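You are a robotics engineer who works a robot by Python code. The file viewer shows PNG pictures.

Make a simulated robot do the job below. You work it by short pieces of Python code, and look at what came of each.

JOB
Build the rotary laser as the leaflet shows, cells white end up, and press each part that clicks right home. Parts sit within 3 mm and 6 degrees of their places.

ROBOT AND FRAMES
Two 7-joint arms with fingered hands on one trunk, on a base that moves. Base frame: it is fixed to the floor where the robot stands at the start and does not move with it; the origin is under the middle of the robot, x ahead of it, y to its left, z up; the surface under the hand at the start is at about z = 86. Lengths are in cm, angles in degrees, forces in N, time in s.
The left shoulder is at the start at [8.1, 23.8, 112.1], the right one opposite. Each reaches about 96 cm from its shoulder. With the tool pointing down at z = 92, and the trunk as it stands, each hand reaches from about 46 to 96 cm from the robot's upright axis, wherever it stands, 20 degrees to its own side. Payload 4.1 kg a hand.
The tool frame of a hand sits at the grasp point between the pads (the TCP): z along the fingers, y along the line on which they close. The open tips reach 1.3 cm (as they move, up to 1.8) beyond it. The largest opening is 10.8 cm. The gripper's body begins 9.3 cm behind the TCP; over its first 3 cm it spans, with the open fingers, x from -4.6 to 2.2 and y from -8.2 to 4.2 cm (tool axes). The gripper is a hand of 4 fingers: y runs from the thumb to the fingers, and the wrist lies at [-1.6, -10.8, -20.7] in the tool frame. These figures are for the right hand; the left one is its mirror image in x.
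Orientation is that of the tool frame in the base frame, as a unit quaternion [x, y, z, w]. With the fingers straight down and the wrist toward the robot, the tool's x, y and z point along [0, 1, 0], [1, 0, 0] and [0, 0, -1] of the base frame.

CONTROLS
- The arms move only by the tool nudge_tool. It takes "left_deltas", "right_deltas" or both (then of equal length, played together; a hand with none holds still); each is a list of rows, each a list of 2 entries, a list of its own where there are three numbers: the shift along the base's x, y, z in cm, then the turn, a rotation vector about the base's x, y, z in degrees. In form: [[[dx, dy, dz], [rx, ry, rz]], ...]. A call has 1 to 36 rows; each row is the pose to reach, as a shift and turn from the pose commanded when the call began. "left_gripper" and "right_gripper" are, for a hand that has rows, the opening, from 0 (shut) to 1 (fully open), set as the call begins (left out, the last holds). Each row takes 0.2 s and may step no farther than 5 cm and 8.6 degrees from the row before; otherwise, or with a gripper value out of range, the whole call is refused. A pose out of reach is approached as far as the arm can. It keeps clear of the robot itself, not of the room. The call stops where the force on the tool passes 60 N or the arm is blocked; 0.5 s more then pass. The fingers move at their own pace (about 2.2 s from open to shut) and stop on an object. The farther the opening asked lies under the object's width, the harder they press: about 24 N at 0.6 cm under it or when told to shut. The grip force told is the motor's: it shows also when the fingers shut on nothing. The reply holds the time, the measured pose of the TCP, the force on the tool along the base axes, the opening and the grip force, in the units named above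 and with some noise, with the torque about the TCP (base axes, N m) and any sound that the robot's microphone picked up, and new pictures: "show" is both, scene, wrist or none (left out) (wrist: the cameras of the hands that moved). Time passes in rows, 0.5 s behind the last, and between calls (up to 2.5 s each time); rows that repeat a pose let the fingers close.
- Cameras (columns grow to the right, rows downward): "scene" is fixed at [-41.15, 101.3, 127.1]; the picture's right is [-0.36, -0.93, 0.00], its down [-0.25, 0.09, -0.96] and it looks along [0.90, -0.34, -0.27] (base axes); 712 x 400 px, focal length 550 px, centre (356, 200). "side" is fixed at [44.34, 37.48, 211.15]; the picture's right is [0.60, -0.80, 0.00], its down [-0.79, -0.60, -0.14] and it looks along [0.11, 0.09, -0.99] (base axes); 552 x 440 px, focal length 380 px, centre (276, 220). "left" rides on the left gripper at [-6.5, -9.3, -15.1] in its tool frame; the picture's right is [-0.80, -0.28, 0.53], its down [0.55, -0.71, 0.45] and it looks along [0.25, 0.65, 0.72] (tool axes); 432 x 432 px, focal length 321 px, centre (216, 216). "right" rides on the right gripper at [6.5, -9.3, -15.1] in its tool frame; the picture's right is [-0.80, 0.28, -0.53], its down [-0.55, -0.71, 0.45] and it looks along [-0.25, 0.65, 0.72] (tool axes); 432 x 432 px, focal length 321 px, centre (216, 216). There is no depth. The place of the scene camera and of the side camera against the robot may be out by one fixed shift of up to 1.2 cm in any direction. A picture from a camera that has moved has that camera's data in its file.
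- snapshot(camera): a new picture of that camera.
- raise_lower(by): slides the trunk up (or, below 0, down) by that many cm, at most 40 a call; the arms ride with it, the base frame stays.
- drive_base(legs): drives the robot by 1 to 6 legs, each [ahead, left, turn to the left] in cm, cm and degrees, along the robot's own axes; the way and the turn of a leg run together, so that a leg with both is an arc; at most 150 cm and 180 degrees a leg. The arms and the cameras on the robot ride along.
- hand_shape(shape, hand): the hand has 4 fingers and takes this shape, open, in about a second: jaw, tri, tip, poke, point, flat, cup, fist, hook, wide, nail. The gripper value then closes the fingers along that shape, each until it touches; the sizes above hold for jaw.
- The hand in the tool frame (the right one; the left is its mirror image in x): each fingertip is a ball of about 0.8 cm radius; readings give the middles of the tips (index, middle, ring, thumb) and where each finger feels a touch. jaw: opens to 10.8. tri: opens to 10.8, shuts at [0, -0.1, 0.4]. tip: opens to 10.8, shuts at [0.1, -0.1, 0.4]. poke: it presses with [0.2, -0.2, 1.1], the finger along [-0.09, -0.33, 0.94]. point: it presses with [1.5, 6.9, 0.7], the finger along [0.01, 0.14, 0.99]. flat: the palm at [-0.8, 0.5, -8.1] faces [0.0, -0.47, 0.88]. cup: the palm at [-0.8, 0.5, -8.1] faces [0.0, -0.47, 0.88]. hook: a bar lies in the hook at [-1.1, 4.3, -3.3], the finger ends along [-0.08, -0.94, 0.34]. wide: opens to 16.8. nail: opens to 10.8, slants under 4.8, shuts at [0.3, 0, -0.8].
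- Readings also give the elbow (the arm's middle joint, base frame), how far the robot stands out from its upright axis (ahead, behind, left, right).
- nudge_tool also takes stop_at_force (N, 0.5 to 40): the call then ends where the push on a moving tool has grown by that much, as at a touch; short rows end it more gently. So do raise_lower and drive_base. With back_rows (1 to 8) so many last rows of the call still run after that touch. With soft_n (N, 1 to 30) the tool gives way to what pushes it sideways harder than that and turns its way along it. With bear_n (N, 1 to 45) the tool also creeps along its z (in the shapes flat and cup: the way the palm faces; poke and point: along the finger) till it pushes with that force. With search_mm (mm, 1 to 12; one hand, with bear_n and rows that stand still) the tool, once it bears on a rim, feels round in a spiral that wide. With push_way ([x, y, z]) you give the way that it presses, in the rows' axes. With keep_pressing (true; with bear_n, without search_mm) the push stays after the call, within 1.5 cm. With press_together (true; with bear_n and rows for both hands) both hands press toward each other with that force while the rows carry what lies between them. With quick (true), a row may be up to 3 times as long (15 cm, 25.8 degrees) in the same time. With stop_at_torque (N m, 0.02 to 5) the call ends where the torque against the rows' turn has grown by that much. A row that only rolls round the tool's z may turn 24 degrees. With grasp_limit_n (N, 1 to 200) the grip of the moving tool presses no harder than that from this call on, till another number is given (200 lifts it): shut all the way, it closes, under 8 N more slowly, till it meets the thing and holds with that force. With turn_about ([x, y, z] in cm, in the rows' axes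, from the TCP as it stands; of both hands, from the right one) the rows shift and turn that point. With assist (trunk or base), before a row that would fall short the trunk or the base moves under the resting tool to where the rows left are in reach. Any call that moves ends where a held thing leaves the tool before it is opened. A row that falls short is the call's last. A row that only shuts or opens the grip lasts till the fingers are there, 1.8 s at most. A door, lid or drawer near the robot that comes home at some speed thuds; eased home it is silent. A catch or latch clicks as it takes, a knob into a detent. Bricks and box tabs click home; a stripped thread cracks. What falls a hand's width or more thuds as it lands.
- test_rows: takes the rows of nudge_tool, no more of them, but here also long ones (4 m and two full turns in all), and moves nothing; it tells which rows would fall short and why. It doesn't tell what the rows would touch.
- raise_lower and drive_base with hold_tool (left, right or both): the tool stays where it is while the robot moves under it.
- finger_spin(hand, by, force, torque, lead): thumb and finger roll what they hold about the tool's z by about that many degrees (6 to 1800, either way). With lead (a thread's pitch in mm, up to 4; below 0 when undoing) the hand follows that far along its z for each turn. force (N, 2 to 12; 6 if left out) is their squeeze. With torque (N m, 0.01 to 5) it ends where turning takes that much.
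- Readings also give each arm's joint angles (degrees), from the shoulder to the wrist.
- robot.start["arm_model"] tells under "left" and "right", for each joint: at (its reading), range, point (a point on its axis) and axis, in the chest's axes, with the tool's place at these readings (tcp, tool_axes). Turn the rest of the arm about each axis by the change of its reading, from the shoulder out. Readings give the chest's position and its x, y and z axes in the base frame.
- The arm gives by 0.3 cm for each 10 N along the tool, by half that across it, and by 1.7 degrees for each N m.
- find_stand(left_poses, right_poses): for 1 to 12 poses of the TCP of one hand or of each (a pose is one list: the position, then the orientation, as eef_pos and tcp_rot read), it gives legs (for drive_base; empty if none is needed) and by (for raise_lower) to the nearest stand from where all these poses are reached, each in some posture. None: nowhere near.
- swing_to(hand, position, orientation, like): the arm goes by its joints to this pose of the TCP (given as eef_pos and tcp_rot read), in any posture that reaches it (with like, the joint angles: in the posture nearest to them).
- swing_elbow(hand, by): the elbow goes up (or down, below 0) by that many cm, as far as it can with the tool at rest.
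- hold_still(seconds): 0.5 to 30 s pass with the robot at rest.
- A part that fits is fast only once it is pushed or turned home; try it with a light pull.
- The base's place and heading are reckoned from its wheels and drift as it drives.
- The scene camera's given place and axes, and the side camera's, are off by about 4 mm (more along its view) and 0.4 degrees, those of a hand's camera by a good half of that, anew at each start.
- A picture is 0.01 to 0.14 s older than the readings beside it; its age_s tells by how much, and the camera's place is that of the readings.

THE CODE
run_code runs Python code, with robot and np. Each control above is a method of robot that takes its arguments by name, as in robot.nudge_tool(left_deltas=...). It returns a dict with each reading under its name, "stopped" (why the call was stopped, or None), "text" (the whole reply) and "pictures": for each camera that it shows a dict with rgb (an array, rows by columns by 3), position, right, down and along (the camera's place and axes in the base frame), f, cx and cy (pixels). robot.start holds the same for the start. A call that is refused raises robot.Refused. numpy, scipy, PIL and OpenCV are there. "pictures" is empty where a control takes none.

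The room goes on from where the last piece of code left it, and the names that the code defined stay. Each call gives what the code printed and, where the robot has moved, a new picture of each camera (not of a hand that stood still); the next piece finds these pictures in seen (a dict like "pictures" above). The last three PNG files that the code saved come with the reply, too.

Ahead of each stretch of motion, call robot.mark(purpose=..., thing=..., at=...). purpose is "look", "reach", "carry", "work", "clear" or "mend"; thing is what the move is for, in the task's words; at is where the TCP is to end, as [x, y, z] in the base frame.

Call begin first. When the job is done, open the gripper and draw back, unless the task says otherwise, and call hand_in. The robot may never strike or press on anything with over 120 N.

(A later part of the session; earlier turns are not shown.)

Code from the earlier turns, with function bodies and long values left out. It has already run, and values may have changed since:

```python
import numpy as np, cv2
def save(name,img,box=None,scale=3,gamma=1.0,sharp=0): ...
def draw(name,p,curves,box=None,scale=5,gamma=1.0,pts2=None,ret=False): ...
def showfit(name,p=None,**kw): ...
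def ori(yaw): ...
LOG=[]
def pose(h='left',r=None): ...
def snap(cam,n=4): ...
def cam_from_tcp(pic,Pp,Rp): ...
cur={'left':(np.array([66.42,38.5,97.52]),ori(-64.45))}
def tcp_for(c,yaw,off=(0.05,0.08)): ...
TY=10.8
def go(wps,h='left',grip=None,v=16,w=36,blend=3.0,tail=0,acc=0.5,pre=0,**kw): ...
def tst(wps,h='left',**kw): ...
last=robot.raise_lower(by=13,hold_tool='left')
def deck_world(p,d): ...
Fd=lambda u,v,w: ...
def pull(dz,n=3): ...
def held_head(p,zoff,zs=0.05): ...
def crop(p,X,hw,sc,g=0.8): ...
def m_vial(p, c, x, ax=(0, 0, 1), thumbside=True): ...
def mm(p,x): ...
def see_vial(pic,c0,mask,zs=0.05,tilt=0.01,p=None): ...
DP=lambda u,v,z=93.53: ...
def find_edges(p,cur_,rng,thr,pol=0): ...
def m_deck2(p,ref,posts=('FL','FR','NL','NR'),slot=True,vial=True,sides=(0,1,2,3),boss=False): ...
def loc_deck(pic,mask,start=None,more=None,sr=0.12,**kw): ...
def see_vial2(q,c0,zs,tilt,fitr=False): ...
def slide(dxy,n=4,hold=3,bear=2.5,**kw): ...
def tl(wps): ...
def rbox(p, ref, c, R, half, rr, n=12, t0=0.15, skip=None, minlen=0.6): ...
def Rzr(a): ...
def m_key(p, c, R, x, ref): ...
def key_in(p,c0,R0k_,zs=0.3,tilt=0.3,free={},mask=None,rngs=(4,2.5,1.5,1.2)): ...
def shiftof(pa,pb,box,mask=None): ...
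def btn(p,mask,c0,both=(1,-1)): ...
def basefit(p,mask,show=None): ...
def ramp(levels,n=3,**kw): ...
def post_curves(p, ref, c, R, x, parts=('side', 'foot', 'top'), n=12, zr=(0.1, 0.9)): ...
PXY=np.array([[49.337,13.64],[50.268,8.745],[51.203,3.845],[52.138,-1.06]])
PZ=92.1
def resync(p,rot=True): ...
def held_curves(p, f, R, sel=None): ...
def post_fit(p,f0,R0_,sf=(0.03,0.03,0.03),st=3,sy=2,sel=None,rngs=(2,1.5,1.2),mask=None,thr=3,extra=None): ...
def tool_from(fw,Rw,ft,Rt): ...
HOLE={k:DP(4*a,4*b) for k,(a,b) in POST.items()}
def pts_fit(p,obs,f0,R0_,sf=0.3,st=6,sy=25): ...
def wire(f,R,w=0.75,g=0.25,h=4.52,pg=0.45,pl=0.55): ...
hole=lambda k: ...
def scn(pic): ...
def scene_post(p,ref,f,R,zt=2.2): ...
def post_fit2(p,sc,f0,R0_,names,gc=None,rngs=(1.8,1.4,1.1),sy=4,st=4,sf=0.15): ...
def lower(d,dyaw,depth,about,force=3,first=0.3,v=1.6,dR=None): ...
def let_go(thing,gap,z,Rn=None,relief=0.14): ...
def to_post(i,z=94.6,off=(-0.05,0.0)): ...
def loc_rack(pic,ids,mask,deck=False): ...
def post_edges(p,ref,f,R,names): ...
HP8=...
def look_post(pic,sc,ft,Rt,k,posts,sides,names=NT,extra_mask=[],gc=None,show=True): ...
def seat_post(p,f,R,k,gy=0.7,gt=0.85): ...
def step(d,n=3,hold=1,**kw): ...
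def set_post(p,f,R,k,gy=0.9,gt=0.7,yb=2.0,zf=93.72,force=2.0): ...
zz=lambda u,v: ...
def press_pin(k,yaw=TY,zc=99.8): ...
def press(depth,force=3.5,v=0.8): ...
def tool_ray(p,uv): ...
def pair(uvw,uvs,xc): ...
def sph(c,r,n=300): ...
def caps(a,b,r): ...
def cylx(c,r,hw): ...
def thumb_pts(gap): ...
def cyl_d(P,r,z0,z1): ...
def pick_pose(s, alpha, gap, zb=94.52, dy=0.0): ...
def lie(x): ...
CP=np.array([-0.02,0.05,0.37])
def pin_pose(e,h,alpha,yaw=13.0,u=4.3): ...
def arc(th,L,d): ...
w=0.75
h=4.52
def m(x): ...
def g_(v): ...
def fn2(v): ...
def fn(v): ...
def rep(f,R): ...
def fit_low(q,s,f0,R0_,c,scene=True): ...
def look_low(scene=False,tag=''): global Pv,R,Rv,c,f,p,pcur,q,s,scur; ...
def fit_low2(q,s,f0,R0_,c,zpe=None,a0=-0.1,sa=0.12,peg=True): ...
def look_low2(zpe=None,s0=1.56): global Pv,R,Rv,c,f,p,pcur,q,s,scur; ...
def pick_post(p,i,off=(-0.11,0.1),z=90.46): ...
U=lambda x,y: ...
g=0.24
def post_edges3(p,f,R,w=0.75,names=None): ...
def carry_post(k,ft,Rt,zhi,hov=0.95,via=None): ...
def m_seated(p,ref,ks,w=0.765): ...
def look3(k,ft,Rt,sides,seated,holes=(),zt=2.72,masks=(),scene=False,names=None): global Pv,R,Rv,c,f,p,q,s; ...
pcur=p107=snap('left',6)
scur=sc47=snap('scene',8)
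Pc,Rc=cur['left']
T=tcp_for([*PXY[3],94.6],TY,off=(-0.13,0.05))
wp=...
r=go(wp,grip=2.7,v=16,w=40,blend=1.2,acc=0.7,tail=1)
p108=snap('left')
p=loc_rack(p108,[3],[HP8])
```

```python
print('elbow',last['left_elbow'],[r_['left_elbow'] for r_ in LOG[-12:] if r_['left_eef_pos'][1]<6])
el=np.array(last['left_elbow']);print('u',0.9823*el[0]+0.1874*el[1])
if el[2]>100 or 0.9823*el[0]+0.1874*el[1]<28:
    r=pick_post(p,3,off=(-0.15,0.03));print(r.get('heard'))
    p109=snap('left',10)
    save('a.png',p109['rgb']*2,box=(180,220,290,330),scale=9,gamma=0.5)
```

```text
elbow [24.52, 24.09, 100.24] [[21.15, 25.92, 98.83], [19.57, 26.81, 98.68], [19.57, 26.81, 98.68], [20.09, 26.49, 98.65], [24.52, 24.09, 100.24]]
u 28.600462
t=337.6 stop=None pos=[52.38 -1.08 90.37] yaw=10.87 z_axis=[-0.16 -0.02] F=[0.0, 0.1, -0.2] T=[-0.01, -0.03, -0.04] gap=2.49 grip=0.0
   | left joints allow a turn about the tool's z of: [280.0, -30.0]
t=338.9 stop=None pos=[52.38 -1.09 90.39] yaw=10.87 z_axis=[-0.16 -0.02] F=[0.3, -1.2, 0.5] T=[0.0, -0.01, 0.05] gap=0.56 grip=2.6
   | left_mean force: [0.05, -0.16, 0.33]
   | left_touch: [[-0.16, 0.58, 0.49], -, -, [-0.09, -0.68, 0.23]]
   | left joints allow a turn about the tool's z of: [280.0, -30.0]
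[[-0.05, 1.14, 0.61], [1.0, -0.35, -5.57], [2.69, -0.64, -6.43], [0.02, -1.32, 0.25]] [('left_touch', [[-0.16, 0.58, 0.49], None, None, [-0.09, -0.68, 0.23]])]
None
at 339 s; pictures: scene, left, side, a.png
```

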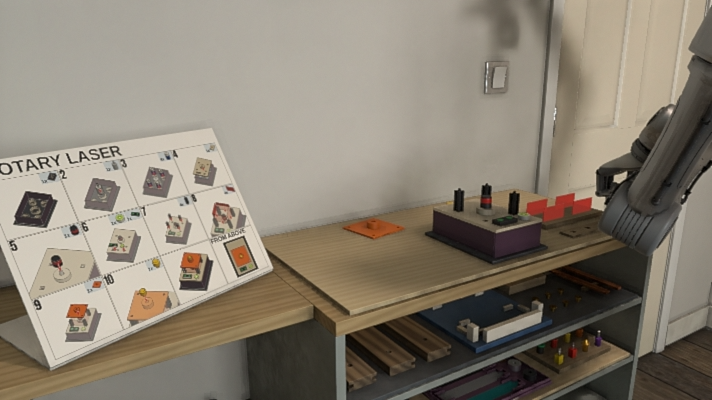

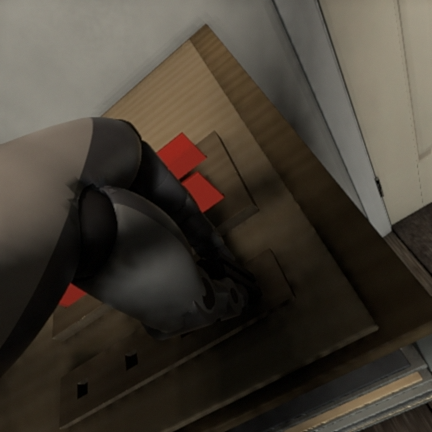

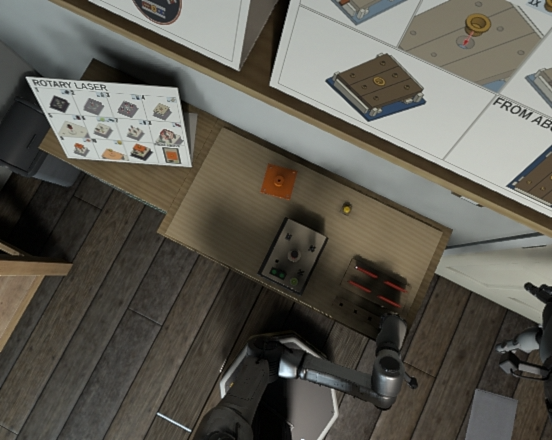

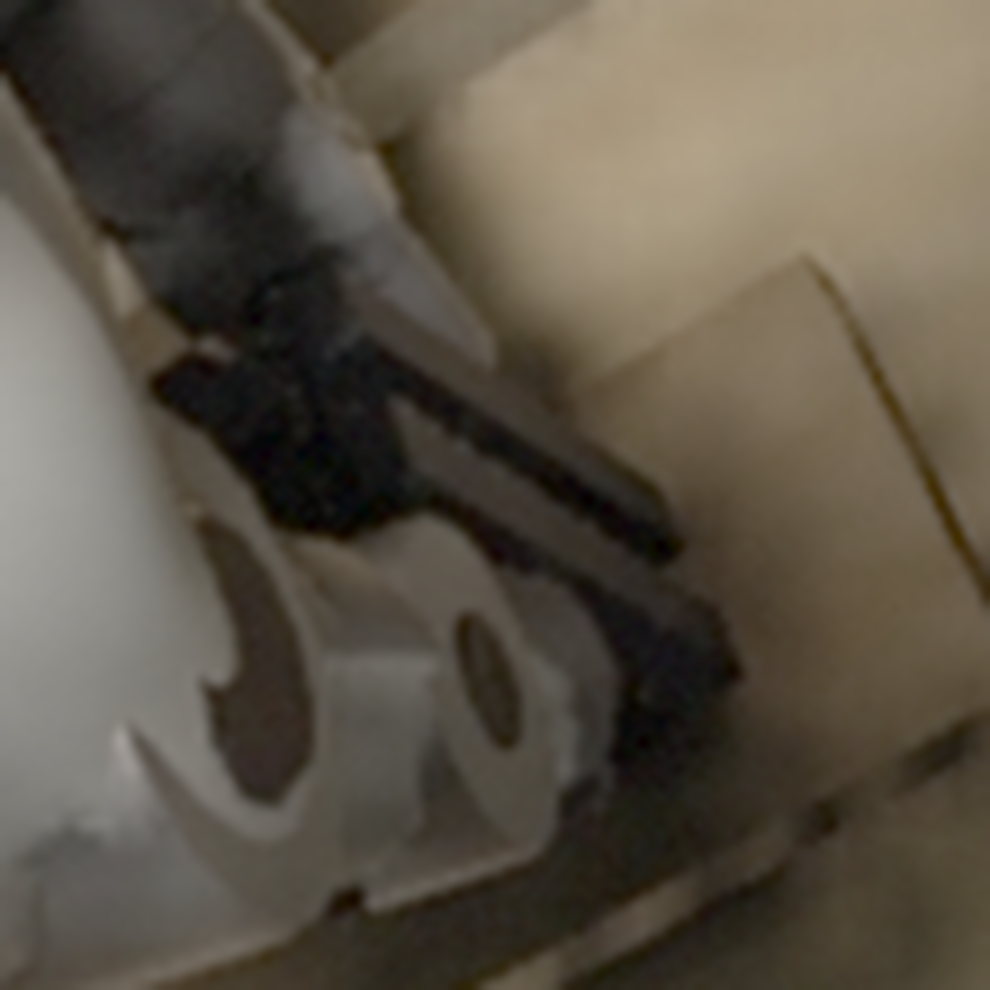

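```python
Pv,Rv=cur['left'][0],pose()[1];q=cam_from_tcp(p109,Pv,Rv)
U=lambda x,y:np.array([180+x/9,220+y/9])
obs=[((-w,-w,h),U(422,470)),((g,-w,h),U(360,330)),((w,-w,h),U(335,266)),((-w,-w,0),U(743,676)),((g,-w,0),U(686,549))]
f0=np.r_[PXY[3],PZ-4.52]
f,R=pts_fit(q,obs,f0,Rzr(TY),sf=0.08,st=5,sy=10)
ft2=Rv.inv().apply(f-Pv);Rt2=Rv.inv()*R;c=Pv+Rv.apply(CP)
print('foot in tool',ft2,'up',Rt2.apply([0,0,57.3]),'a',Rt2.apply([57.3,0,0]),'pinch in post',R.inv().apply(c-f))
r=carry_post('NL',ft2,Rt2,103.2,via=[((48.6,24,103.2),None)]);print(r.get('heard'),r.get('left_touch'),r['left_fingertips'])
pcur=p110=snap('left',6);scur=sc50=snap('scene',8)
save('a.png',p110['rgb'],box=(100,100,432,432),scale=3,gamma=0.6)
save('b.png',sc50['rgb'],box=(445,165,530,230),scale=13,gamma=0.6)
```

```text
[-0.2  0.1  0.3  0.2 -0.1 -0.2  0.  -0.3 -0.1  0.2]
foot in tool [-0.14 -0.02  2.9 ] up [ -1.1   -1.8  -57.26] a [ 1.34 57.26 -1.82] pinch in post [0.15 0.17 2.53]
15 every row is in reach
t=340.0 stop=None pos=[52.31 -0.94 91.47] yaw=10.87 z_axis=[-0.16 -0.02] F=[0.7, -0.6, 0.2] T=[0.0, -0.02, -0.01] gap=0.51 grip=3.2
   | left_touch: [[-0.05, 0.43, 0.45], -, -, [-0.02, -0.72, 0.18]]
   | left joints allow a turn about the tool's z of: [280.0, -30.0]
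t=345.4 stop=None pos=[48.16 38.31 97.3 ] yaw=9.47 z_axis=[-1.67 -1.44] F=[0.0, -0.5, -0.4] T=[-0.04, 0.02, -0.01] gap=0.47 grip=3.1
   | left_touch: [[-0.22, 0.33, 0.41], -, -, [-0.03, -0.46, 0.19]]
   | left joints allow a turn about the tool's z of: [250.0, -90.0]
None [[-0.22, 0.33, 0.41], None, None, [-0.03, -0.46, 0.19]] [[-0.24, 0.87, 0.37], [1.03, -0.36, -5.78], [2.76, -0.62, -6.64], [-0.1, -1.13, 0.39]]
at 345 s; pictures: scene, left, side, a.png, b.png
```

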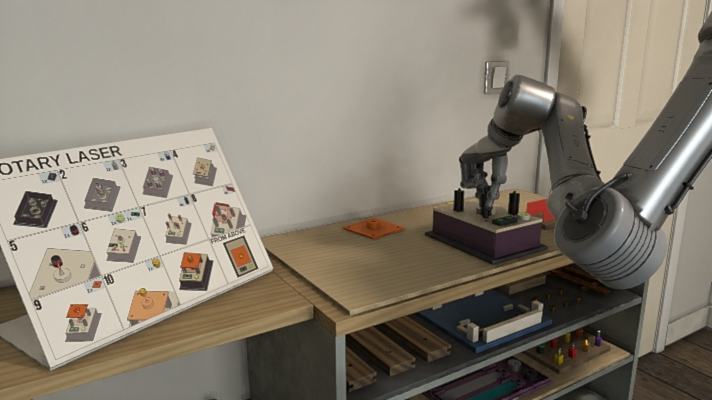

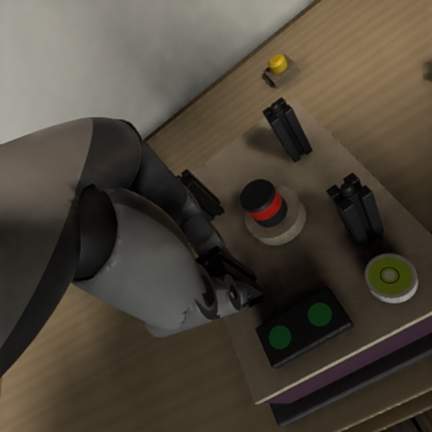

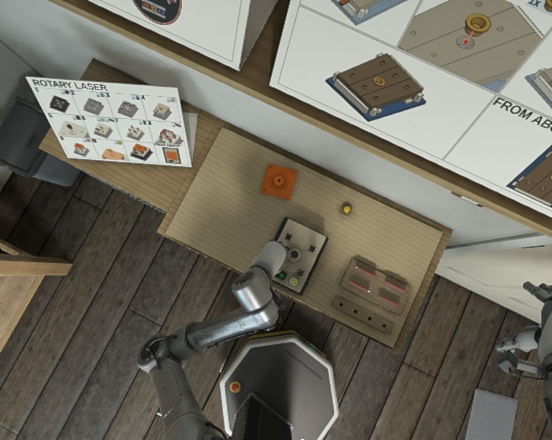

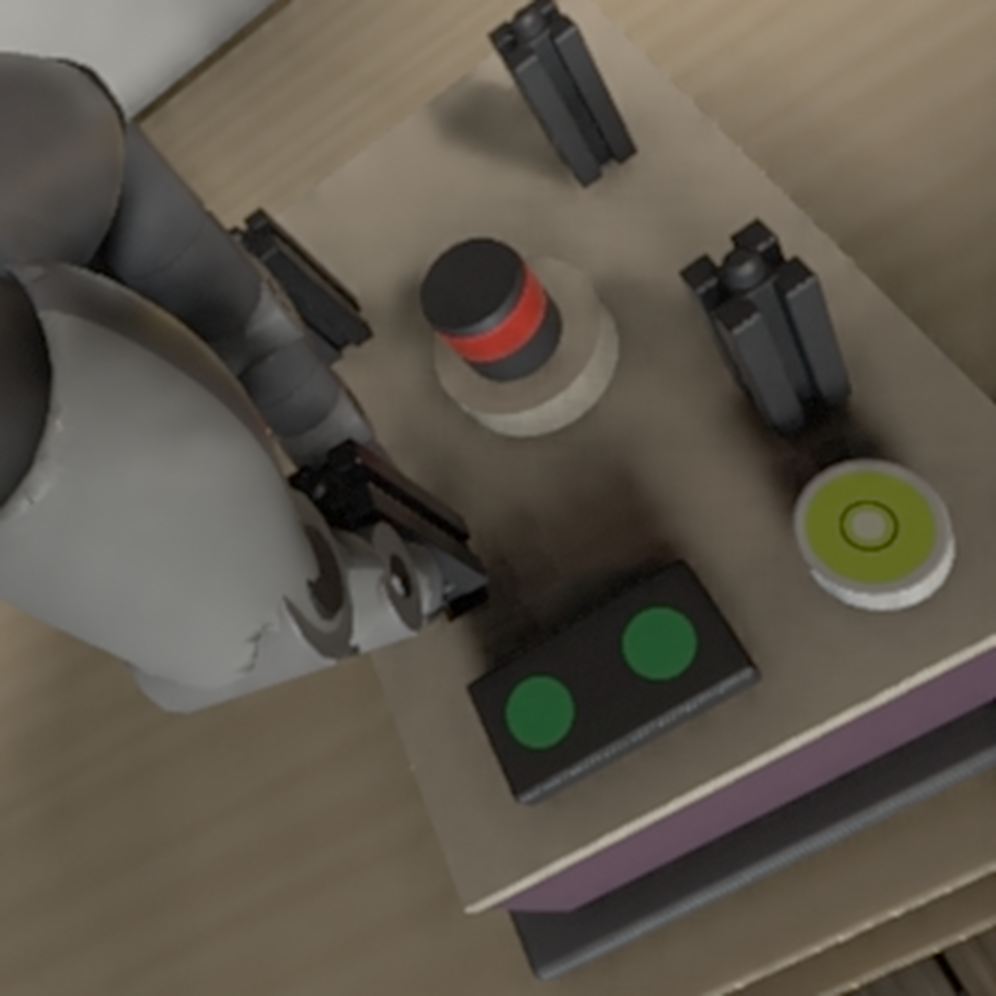

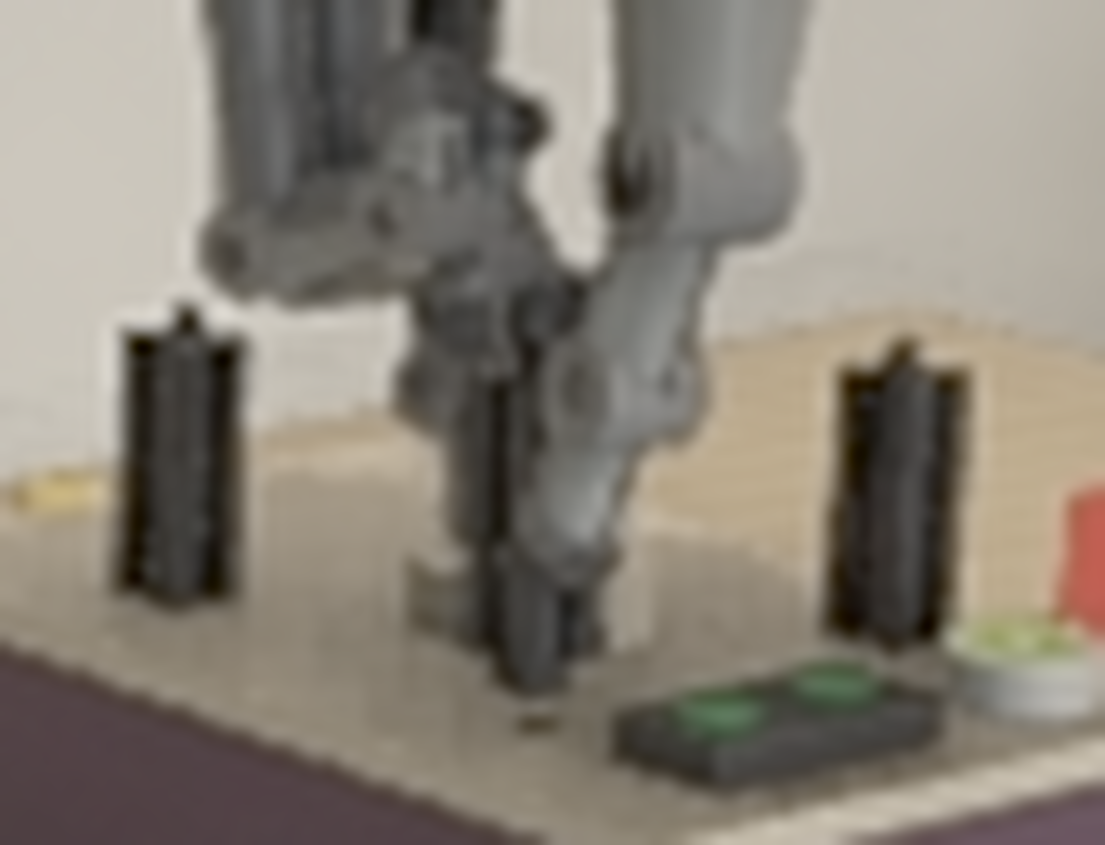

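```python
ft3,Rt3=look3('NL',ft2,Rt2,(1,2,3),('FR','NR'),zt=2.9,scene=True)
showfit('c.png',p=None,box=(170,80,432,432),scale=2.8,gamma=0.5) if False else None
```

```text
Kx=0.069(0.058) Ky=0.025(0.037) Kz=0.082(0.032) Ka=-0.301(0.101) Kb=-0.072(0.175) Kc=-0.274(0.046)
n 97 med|r| 0.12
vision TCP [47.95 38.34 97.43] yaw=9.19 zax=[-1.6  -1.73]  | cur [47.83 38.43 97.38] yaw=9.47 zax=[-1.67 -1.44]
c.png box (70, 180, 432, 432) scale 3.0
x=47.808(0.018) y=38.081(0.015) z=94.593(0.035) ra=-1.657(0.416) rb=-0.119(0.443) rc=7.355(0.536)
n 75 med|r| 0.33
axis table [ 0.12  2.01 57.26] pinch in post [0.23 0.09 2.48] a [56.86  7.11 -0.37] peg end off [ 0.03 -0.17  0.48]
a.png box (185, 235, 275, 320) scale 11
b.png box (np.int64(469), np.int64(187), np.int64(504), np.int64(225)) scale 24
at 345 s; pictures: c.png, a.png, b.png
```

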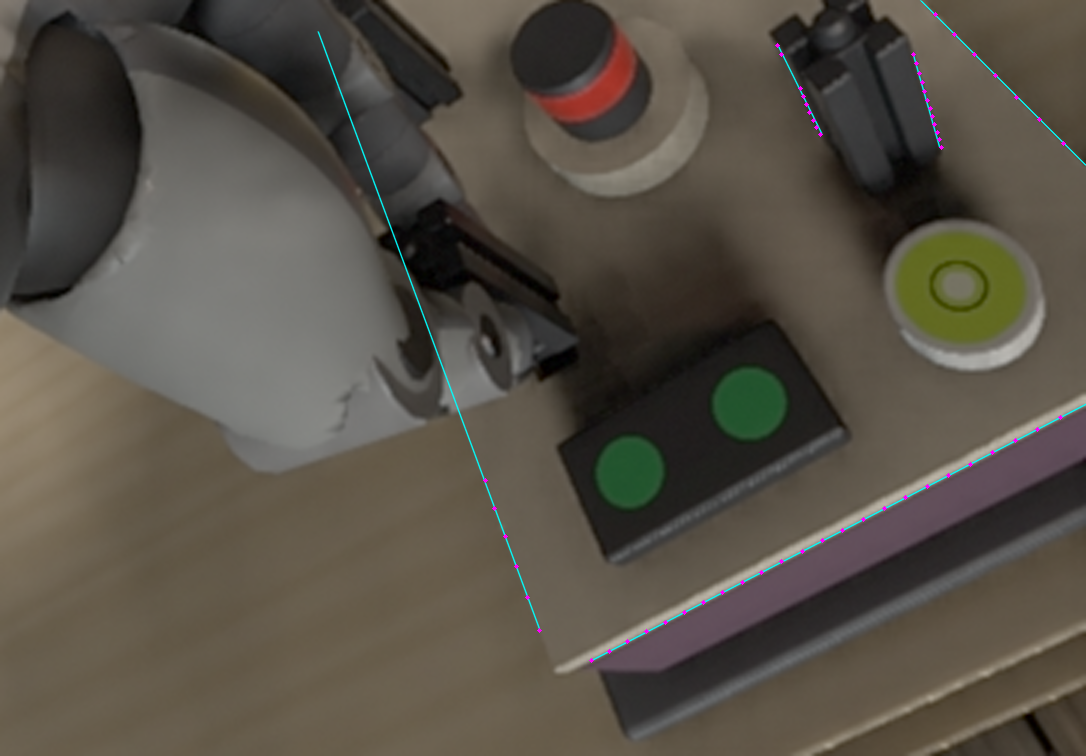

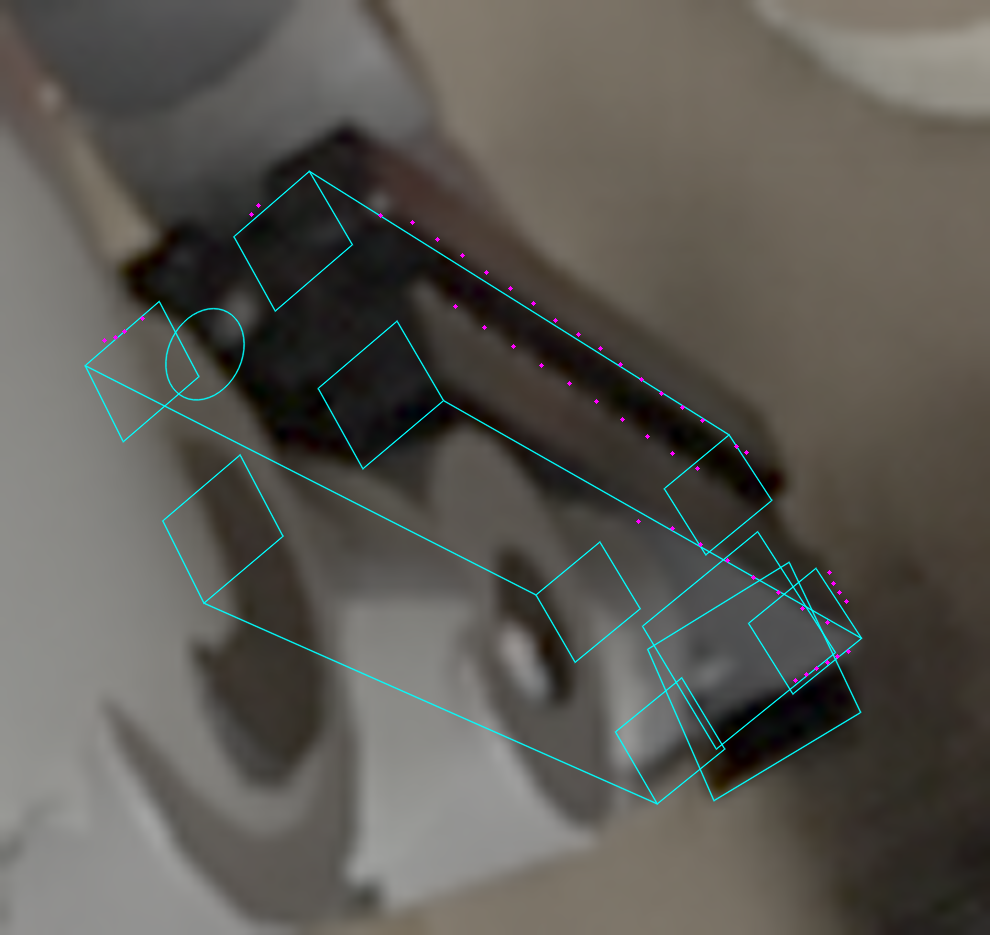

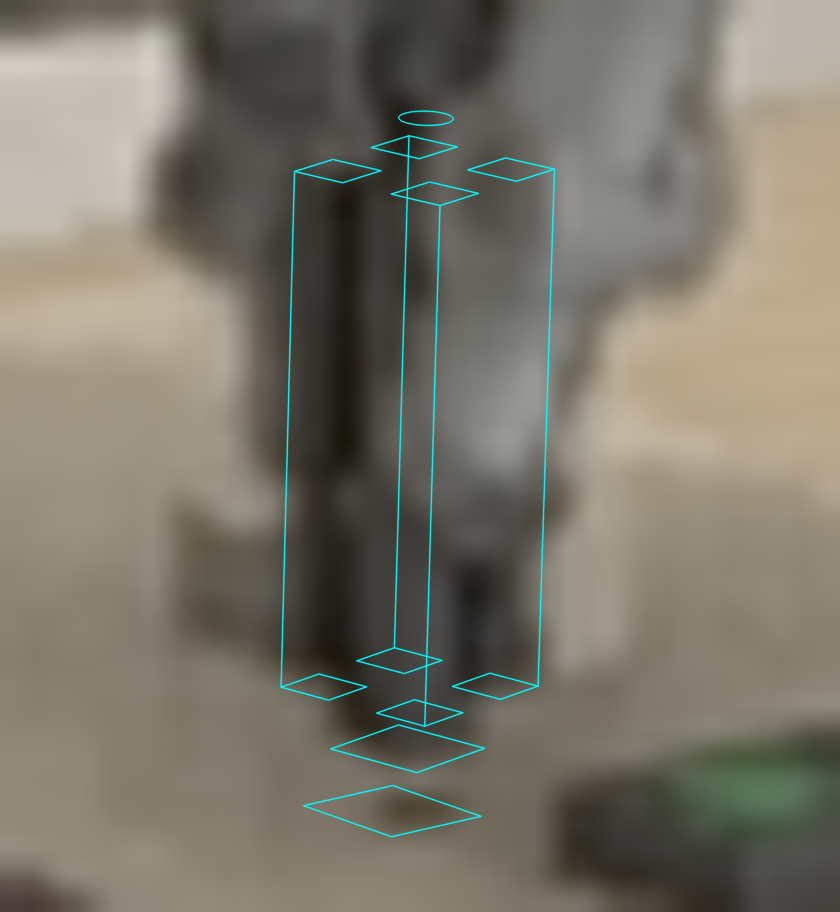

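```python
U=lambda x,y:np.array([185+x/11,235+y/11])
obs=[((w,-w,h),U(348,122)),((w,w,h),U(122,268)),((g,-w,0),U(788,483)),((w,-w,0),U(760,410)),((-w,-w,0),U(852,632)),((-g,-w,h),U(418,285))]
f,R=pts_fit(q,obs,Pv+Rv.apply(ft2),Rv*Rt2,sf=0.1,st=5,sy=10)
ft3,Rt3=look3('NL',Rv.inv().apply(f-Pv),Rv.inv()*R,(1,2,3),('FR','NR'),zt=2.85,scene=True)
```

```text
[ 0.8 -0.2 -0.7  0.4  0.1  0.1 -0.2 -0.1  0.1  0.2 -0.2 -0.1]
Kx=0.069(0.058) Ky=0.025(0.037) Kz=0.082(0.032) Ka=-0.301(0.101) Kb=-0.072(0.175) Kc=-0.274(0.046)
n 97 med|r| 0.12
vision TCP [47.95 38.34 97.43] yaw=9.19 zax=[-1.6  -1.73]  | cur [47.83 38.43 97.38] yaw=9.47 zax=[-1.67 -1.44]
c.png box (70, 180, 432, 432) scale 3.0
x=47.922(0.014) y=37.996(0.011) z=94.640(0.031) ra=-0.361(0.237) rb=0.782(0.246) rc=-0.080(0.370)
n 101 med|r| 0.13
axis table [ 1.93  1.   57.26] pinch in post [0.03 0.27 2.43] a [57.21 -2.62 -1.88] peg end off [ 0.11 -0.27  0.53]
a.png box (185, 235, 275, 320) scale 11
b.png box (np.int64(469), np.int64(187), np.int64(504), np.int64(225)) scale 24
at 345 s; pictures: c.png, a.png, b.png
```

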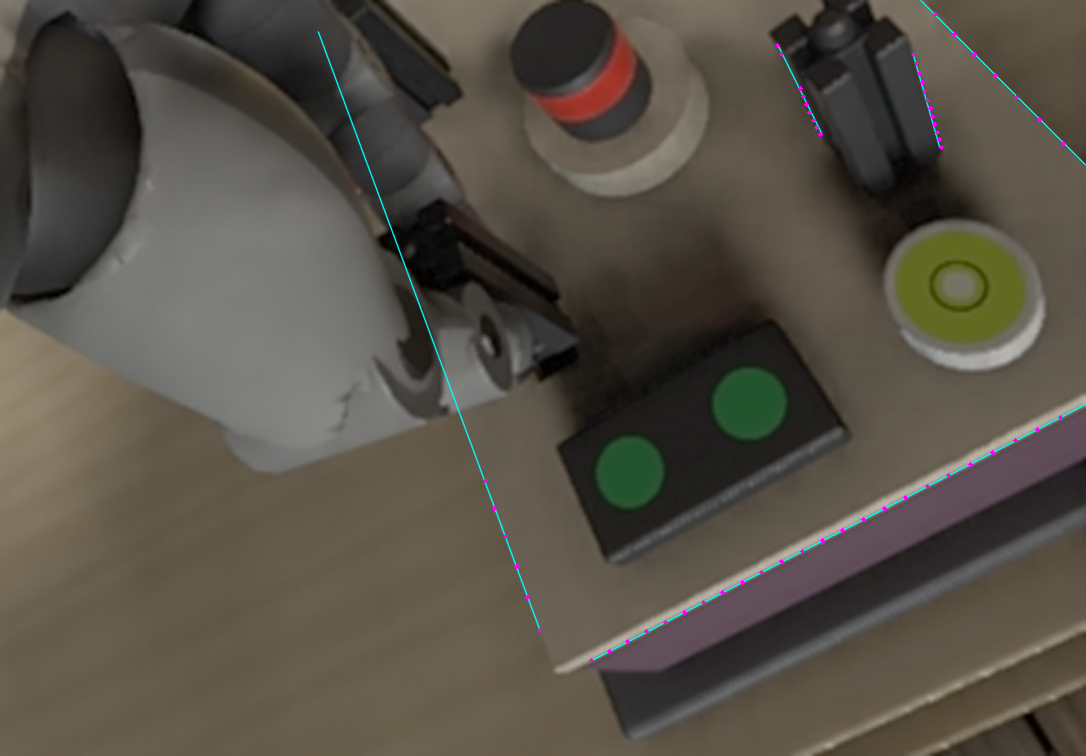

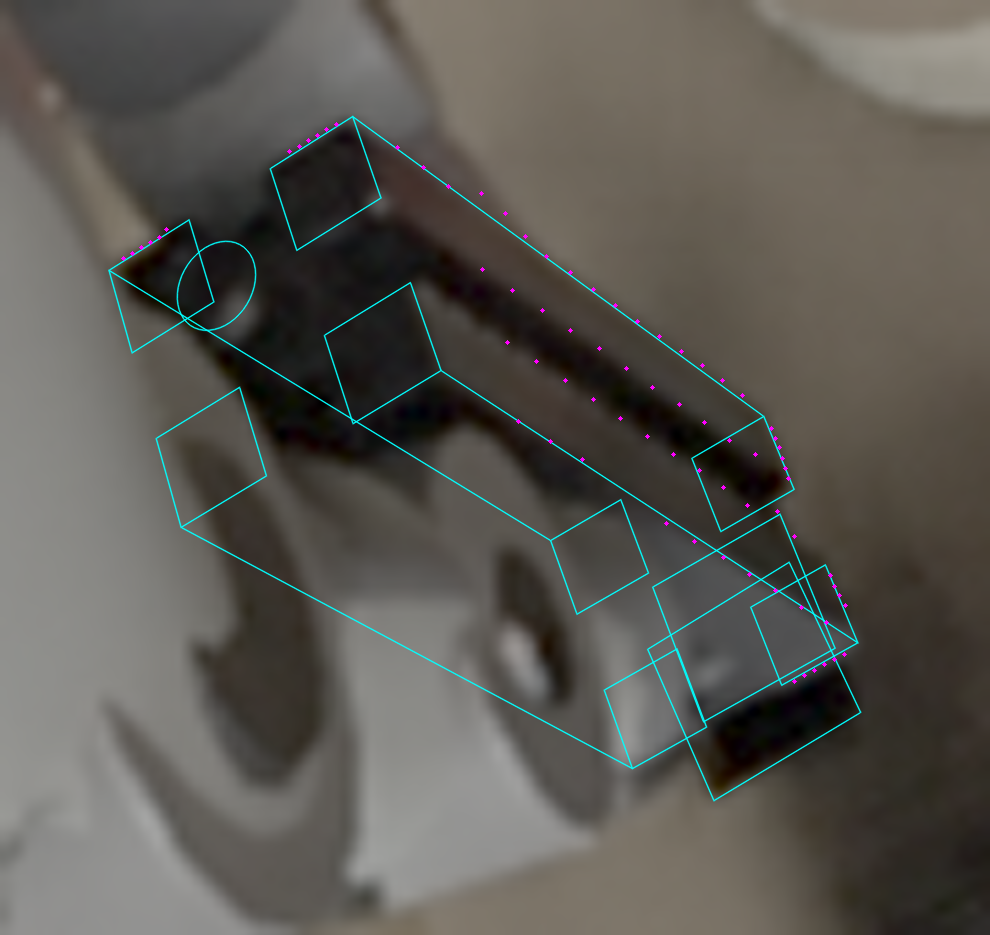

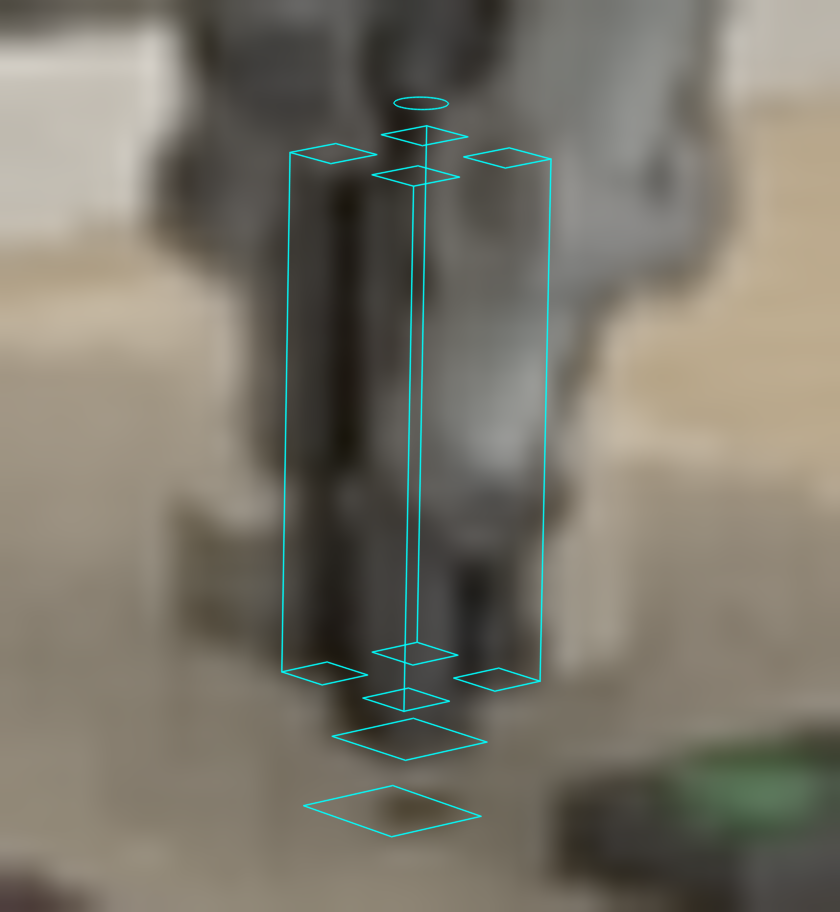

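```python
r=set_post(p,f,R,'NL',gy=0.85,gt=0.75,yb=0.0,zf=93.74,force=2.0);print(r.get('left_touch'),r['left_fingertips'])
pcur=p111=snap('left',6);scur=sc51=snap('scene',8)
ft3,Rt3=look3('NL',ft3,Rt3,(1,2,3),('FR','NR'),zt=2.85,scene=True)
```

```text
t=346.9 stop=None pos=[47.8  38.48 96.56] yaw=11.44 z_axis=[-0.79 -0.24] F=[-0.8, -0.2, 0.4] T=[-0.01, 0.02, 0.03] gap=0.47 grip=3.0
   | left_touch: [[-0.23, 0.41, 0.45], -, -, [-0.15, -0.45, 0.19]]
   | left joints allow a turn about the tool's z of: [250.0, -90.0]
went down 0.74 None
[[-0.23, 0.41, 0.45], None, None, [-0.15, -0.45, 0.19]] [[-0.24, 0.87, 0.37], [1.03, -0.36, -5.78], [2.76, -0.62, -6.64], [-0.1, -1.13, 0.39]]
Kx=-0.103(0.050) Ky=0.065(0.031) Kz=0.035(0.032) Ka=-0.331(0.093) Kb=-0.046(0.163) Kc=-0.150(0.041)
n 100 med|r| 0.06
vision TCP [47.64 38.48 96.54] yaw=11.29 zax=[-0.75 -0.57]  | cur [47.71 38.52 96.54] yaw=11.44 zax=[-0.79 -0.24]
c.png box (70, 180, 432, 432) scale 3.0
x=47.730(0.013) y=38.204(0.011) z=93.666(0.028) ra=-0.696(0.273) rb=-0.294(0.258) rc=-0.206(0.403)
n 98 med|r| 0.11
axis table [ 0.72  0.75 57.29] pinch in post [-0.03  0.24  2.5 ] a [57.29 -0.74 -0.71] peg end off [-0.03 -0.02 -0.44]
a.png box (185, 235, 275, 320) scale 11
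b.png box (np.int64(468), np.int64(192), np.int64(503), np.int64(230)) scale 24
at 347 s; pictures: scene, left, side, c.png, a.png, b.png
```

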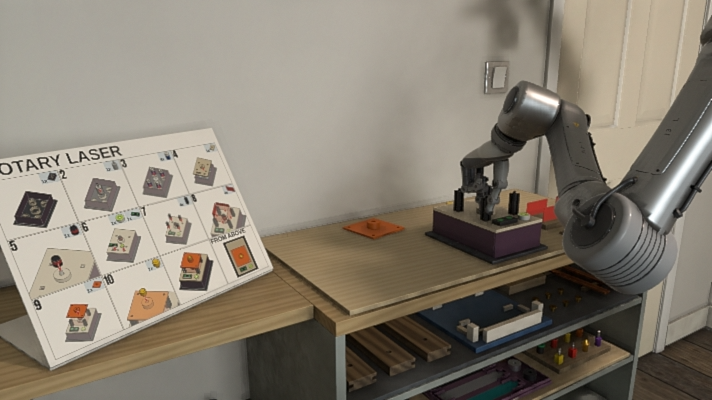

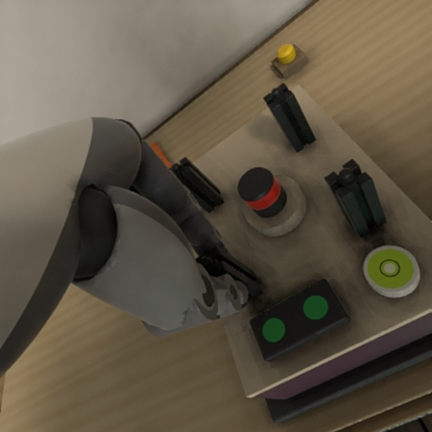

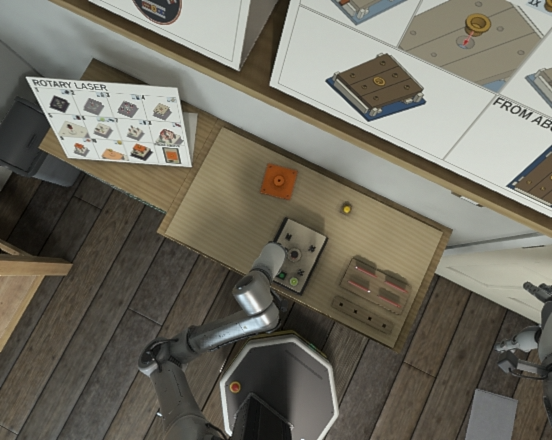

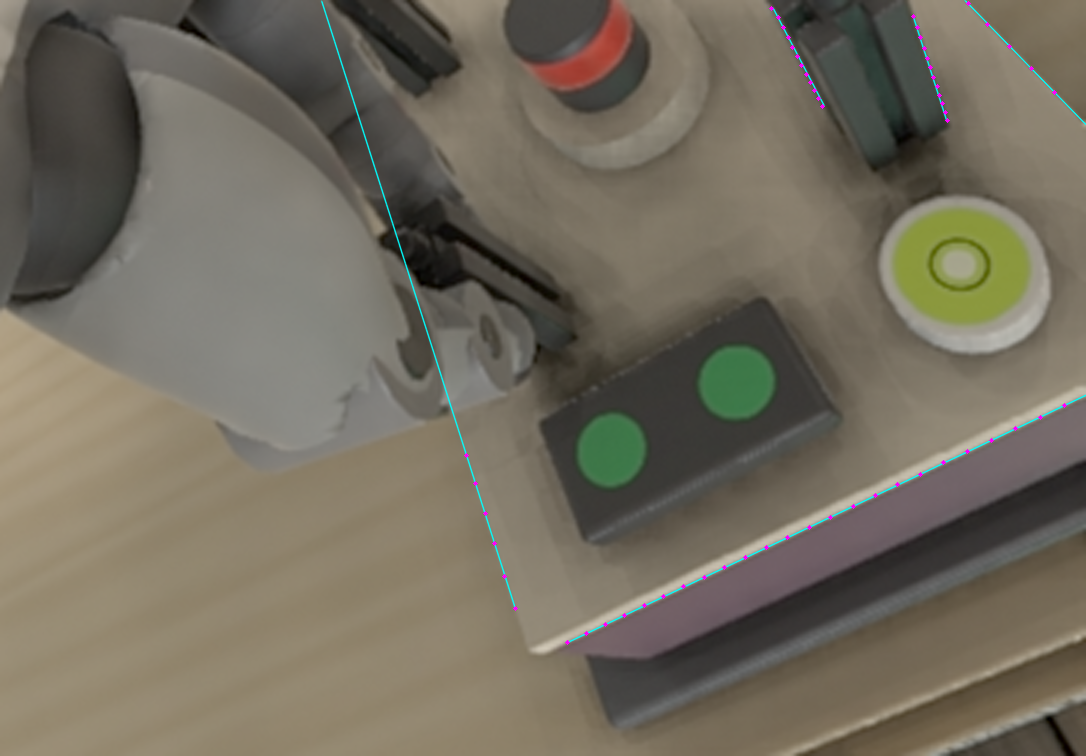

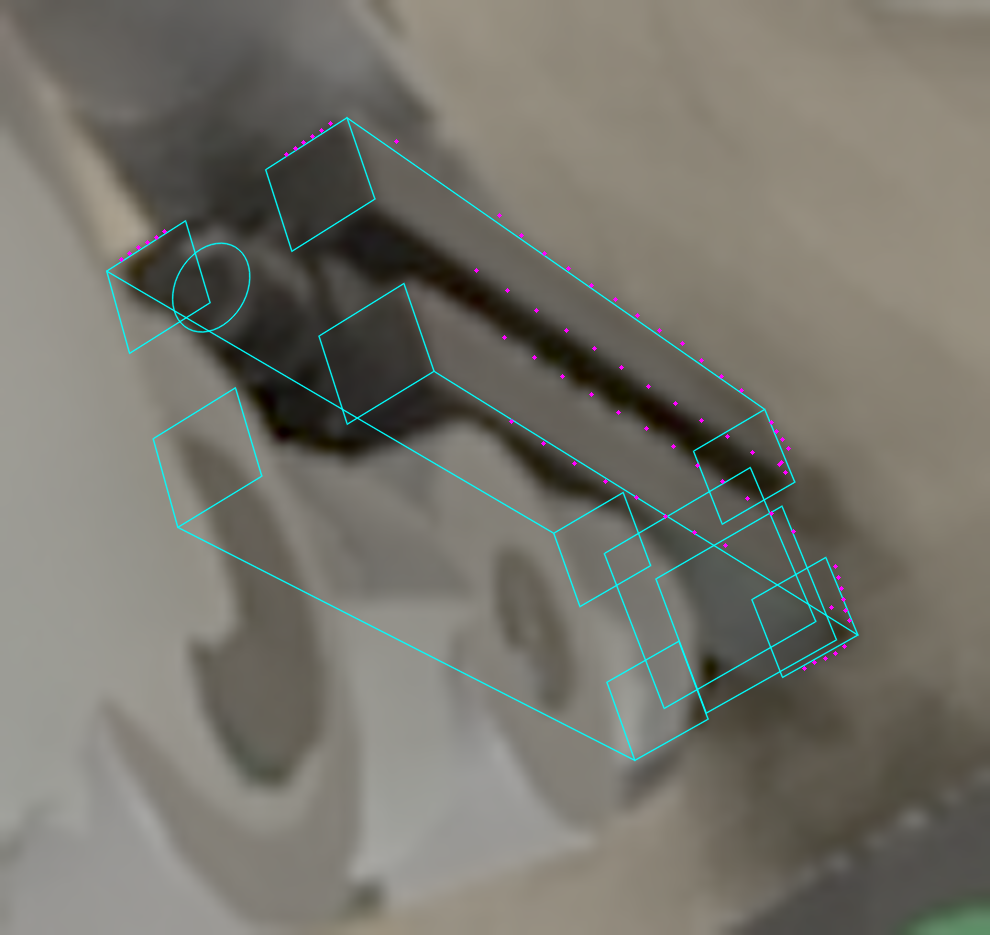

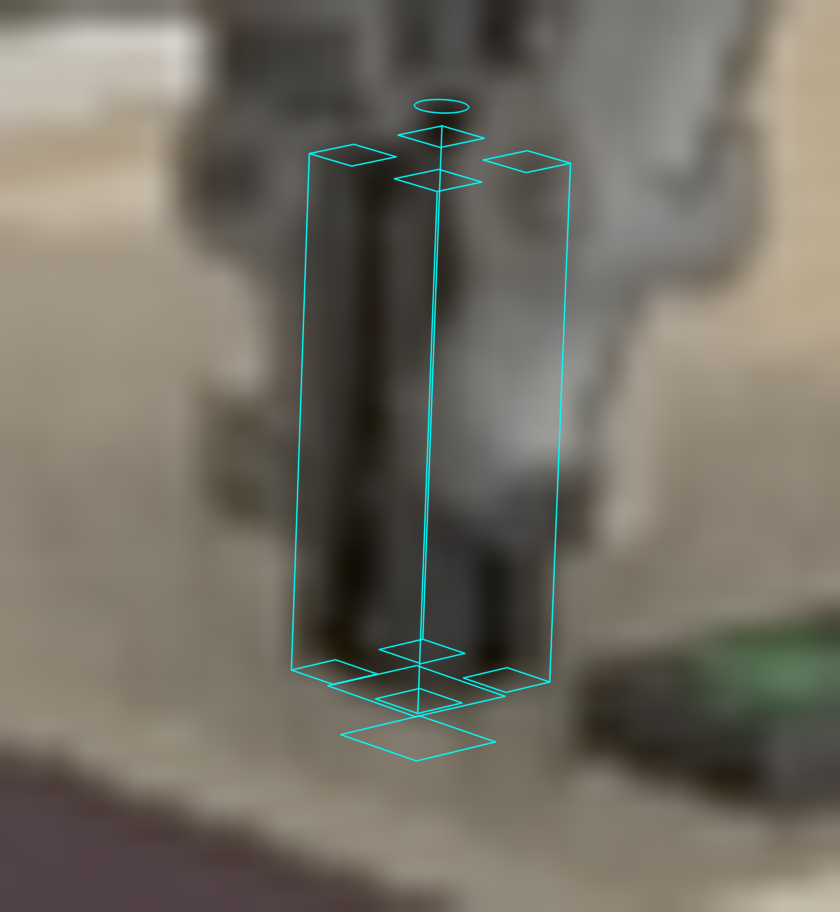

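```python
resync(p,rot=False)
robot.mark(purpose="work",thing="post",at=[47.64,38.47,96.36])
r=step([0.0,-0.01,-0.36],n=3,hold=3);print(r.get('left_touch'),r['left_fingertips'])
```

```text
t=348.1 stop=None pos=[47.82 38.36 96.16] yaw=11.44 z_axis=[-0.63 -0.23] F=[0.9, -1.1, 4.7] T=[0.0, 0.01, -0.07] gap=0.34 grip=3.1
   | left_mean force: [0.7, -0.26, 4.0]
   | left_touch: [[-0.09, 0.36, 0.41], -, -, [-0.08, -0.54, 0.29]]
   | left joints allow a turn about the tool's z of: [250.0, -90.0]
   | heard: snap
   heard snap
[[-0.09, 0.36, 0.41], None, None, [-0.08, -0.54, 0.29]] [[-0.13, 0.86, 0.5], [1.03, -0.36, -5.78], [2.76, -0.62, -6.64], [-0.08, -1.12, 0.28]]
at 348 s; pictures: scene, side
```

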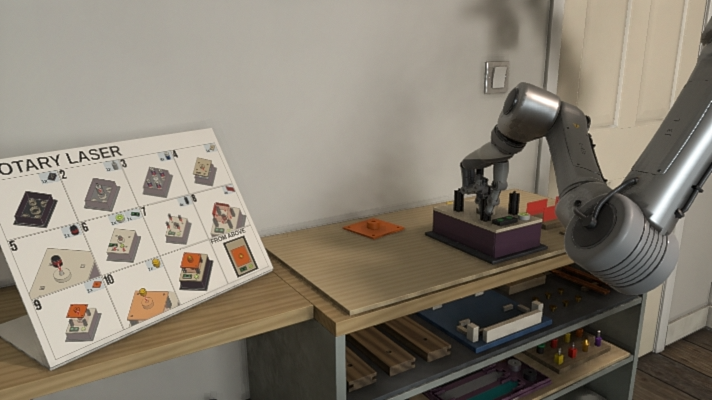

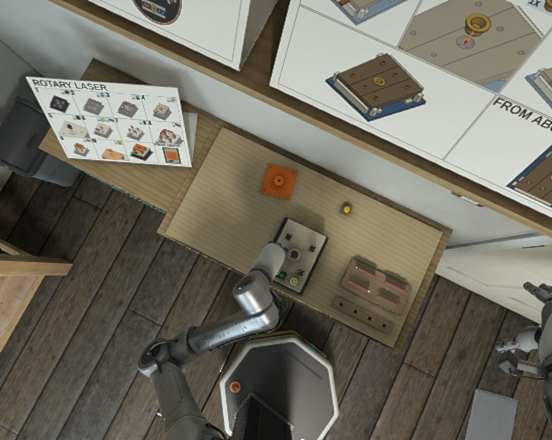

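```python
robot.mark(purpose="clear",thing="post",at=[47.65,38.46,95.92])
r=step([0.01,0.0,-0.26],n=2,hold=3,grip=1.65);print(r['left_fingertips'],r.get('left_touch'))
pcur=p112=snap('left',6);scur=sc52=snap('scene',8)
save('a.png',p112['rgb'],box=(180,220,290,330),scale=9,gamma=0.45)
draw('b.png',scn(scur),wire(HOLE['NL'],Rzr(TY))+wire(HOLE['NR'],Rzr(TY))+wire(HOLE['FL'],Rzr(TY)),box=(450,178,525,226),scale=15,gamma=0.6)
```

```text
t=349.6 stop=None pos=[47.68 38.42 95.85] yaw=11.44 z_axis=[-0.79 -0.24] F=[-0.3, -0.2, -0.1] T=[0.0, 0.03, -0.05] gap=1.81 grip=0.0
   | left_mean force: [0.09, -0.09, 1.13]
   | left joints allow a turn about the tool's z of: [250.0, -90.0]
   heard None
[[-0.06, 1.68, 0.44], [0.83, -0.32, -5.43], [2.65, -0.72, -5.96], [-0.05, -1.83, 0.29]] None
b.png box (450, 178, 525, 226) scale 15
at 350 s; pictures: scene, left, side, a.png, b.png
```

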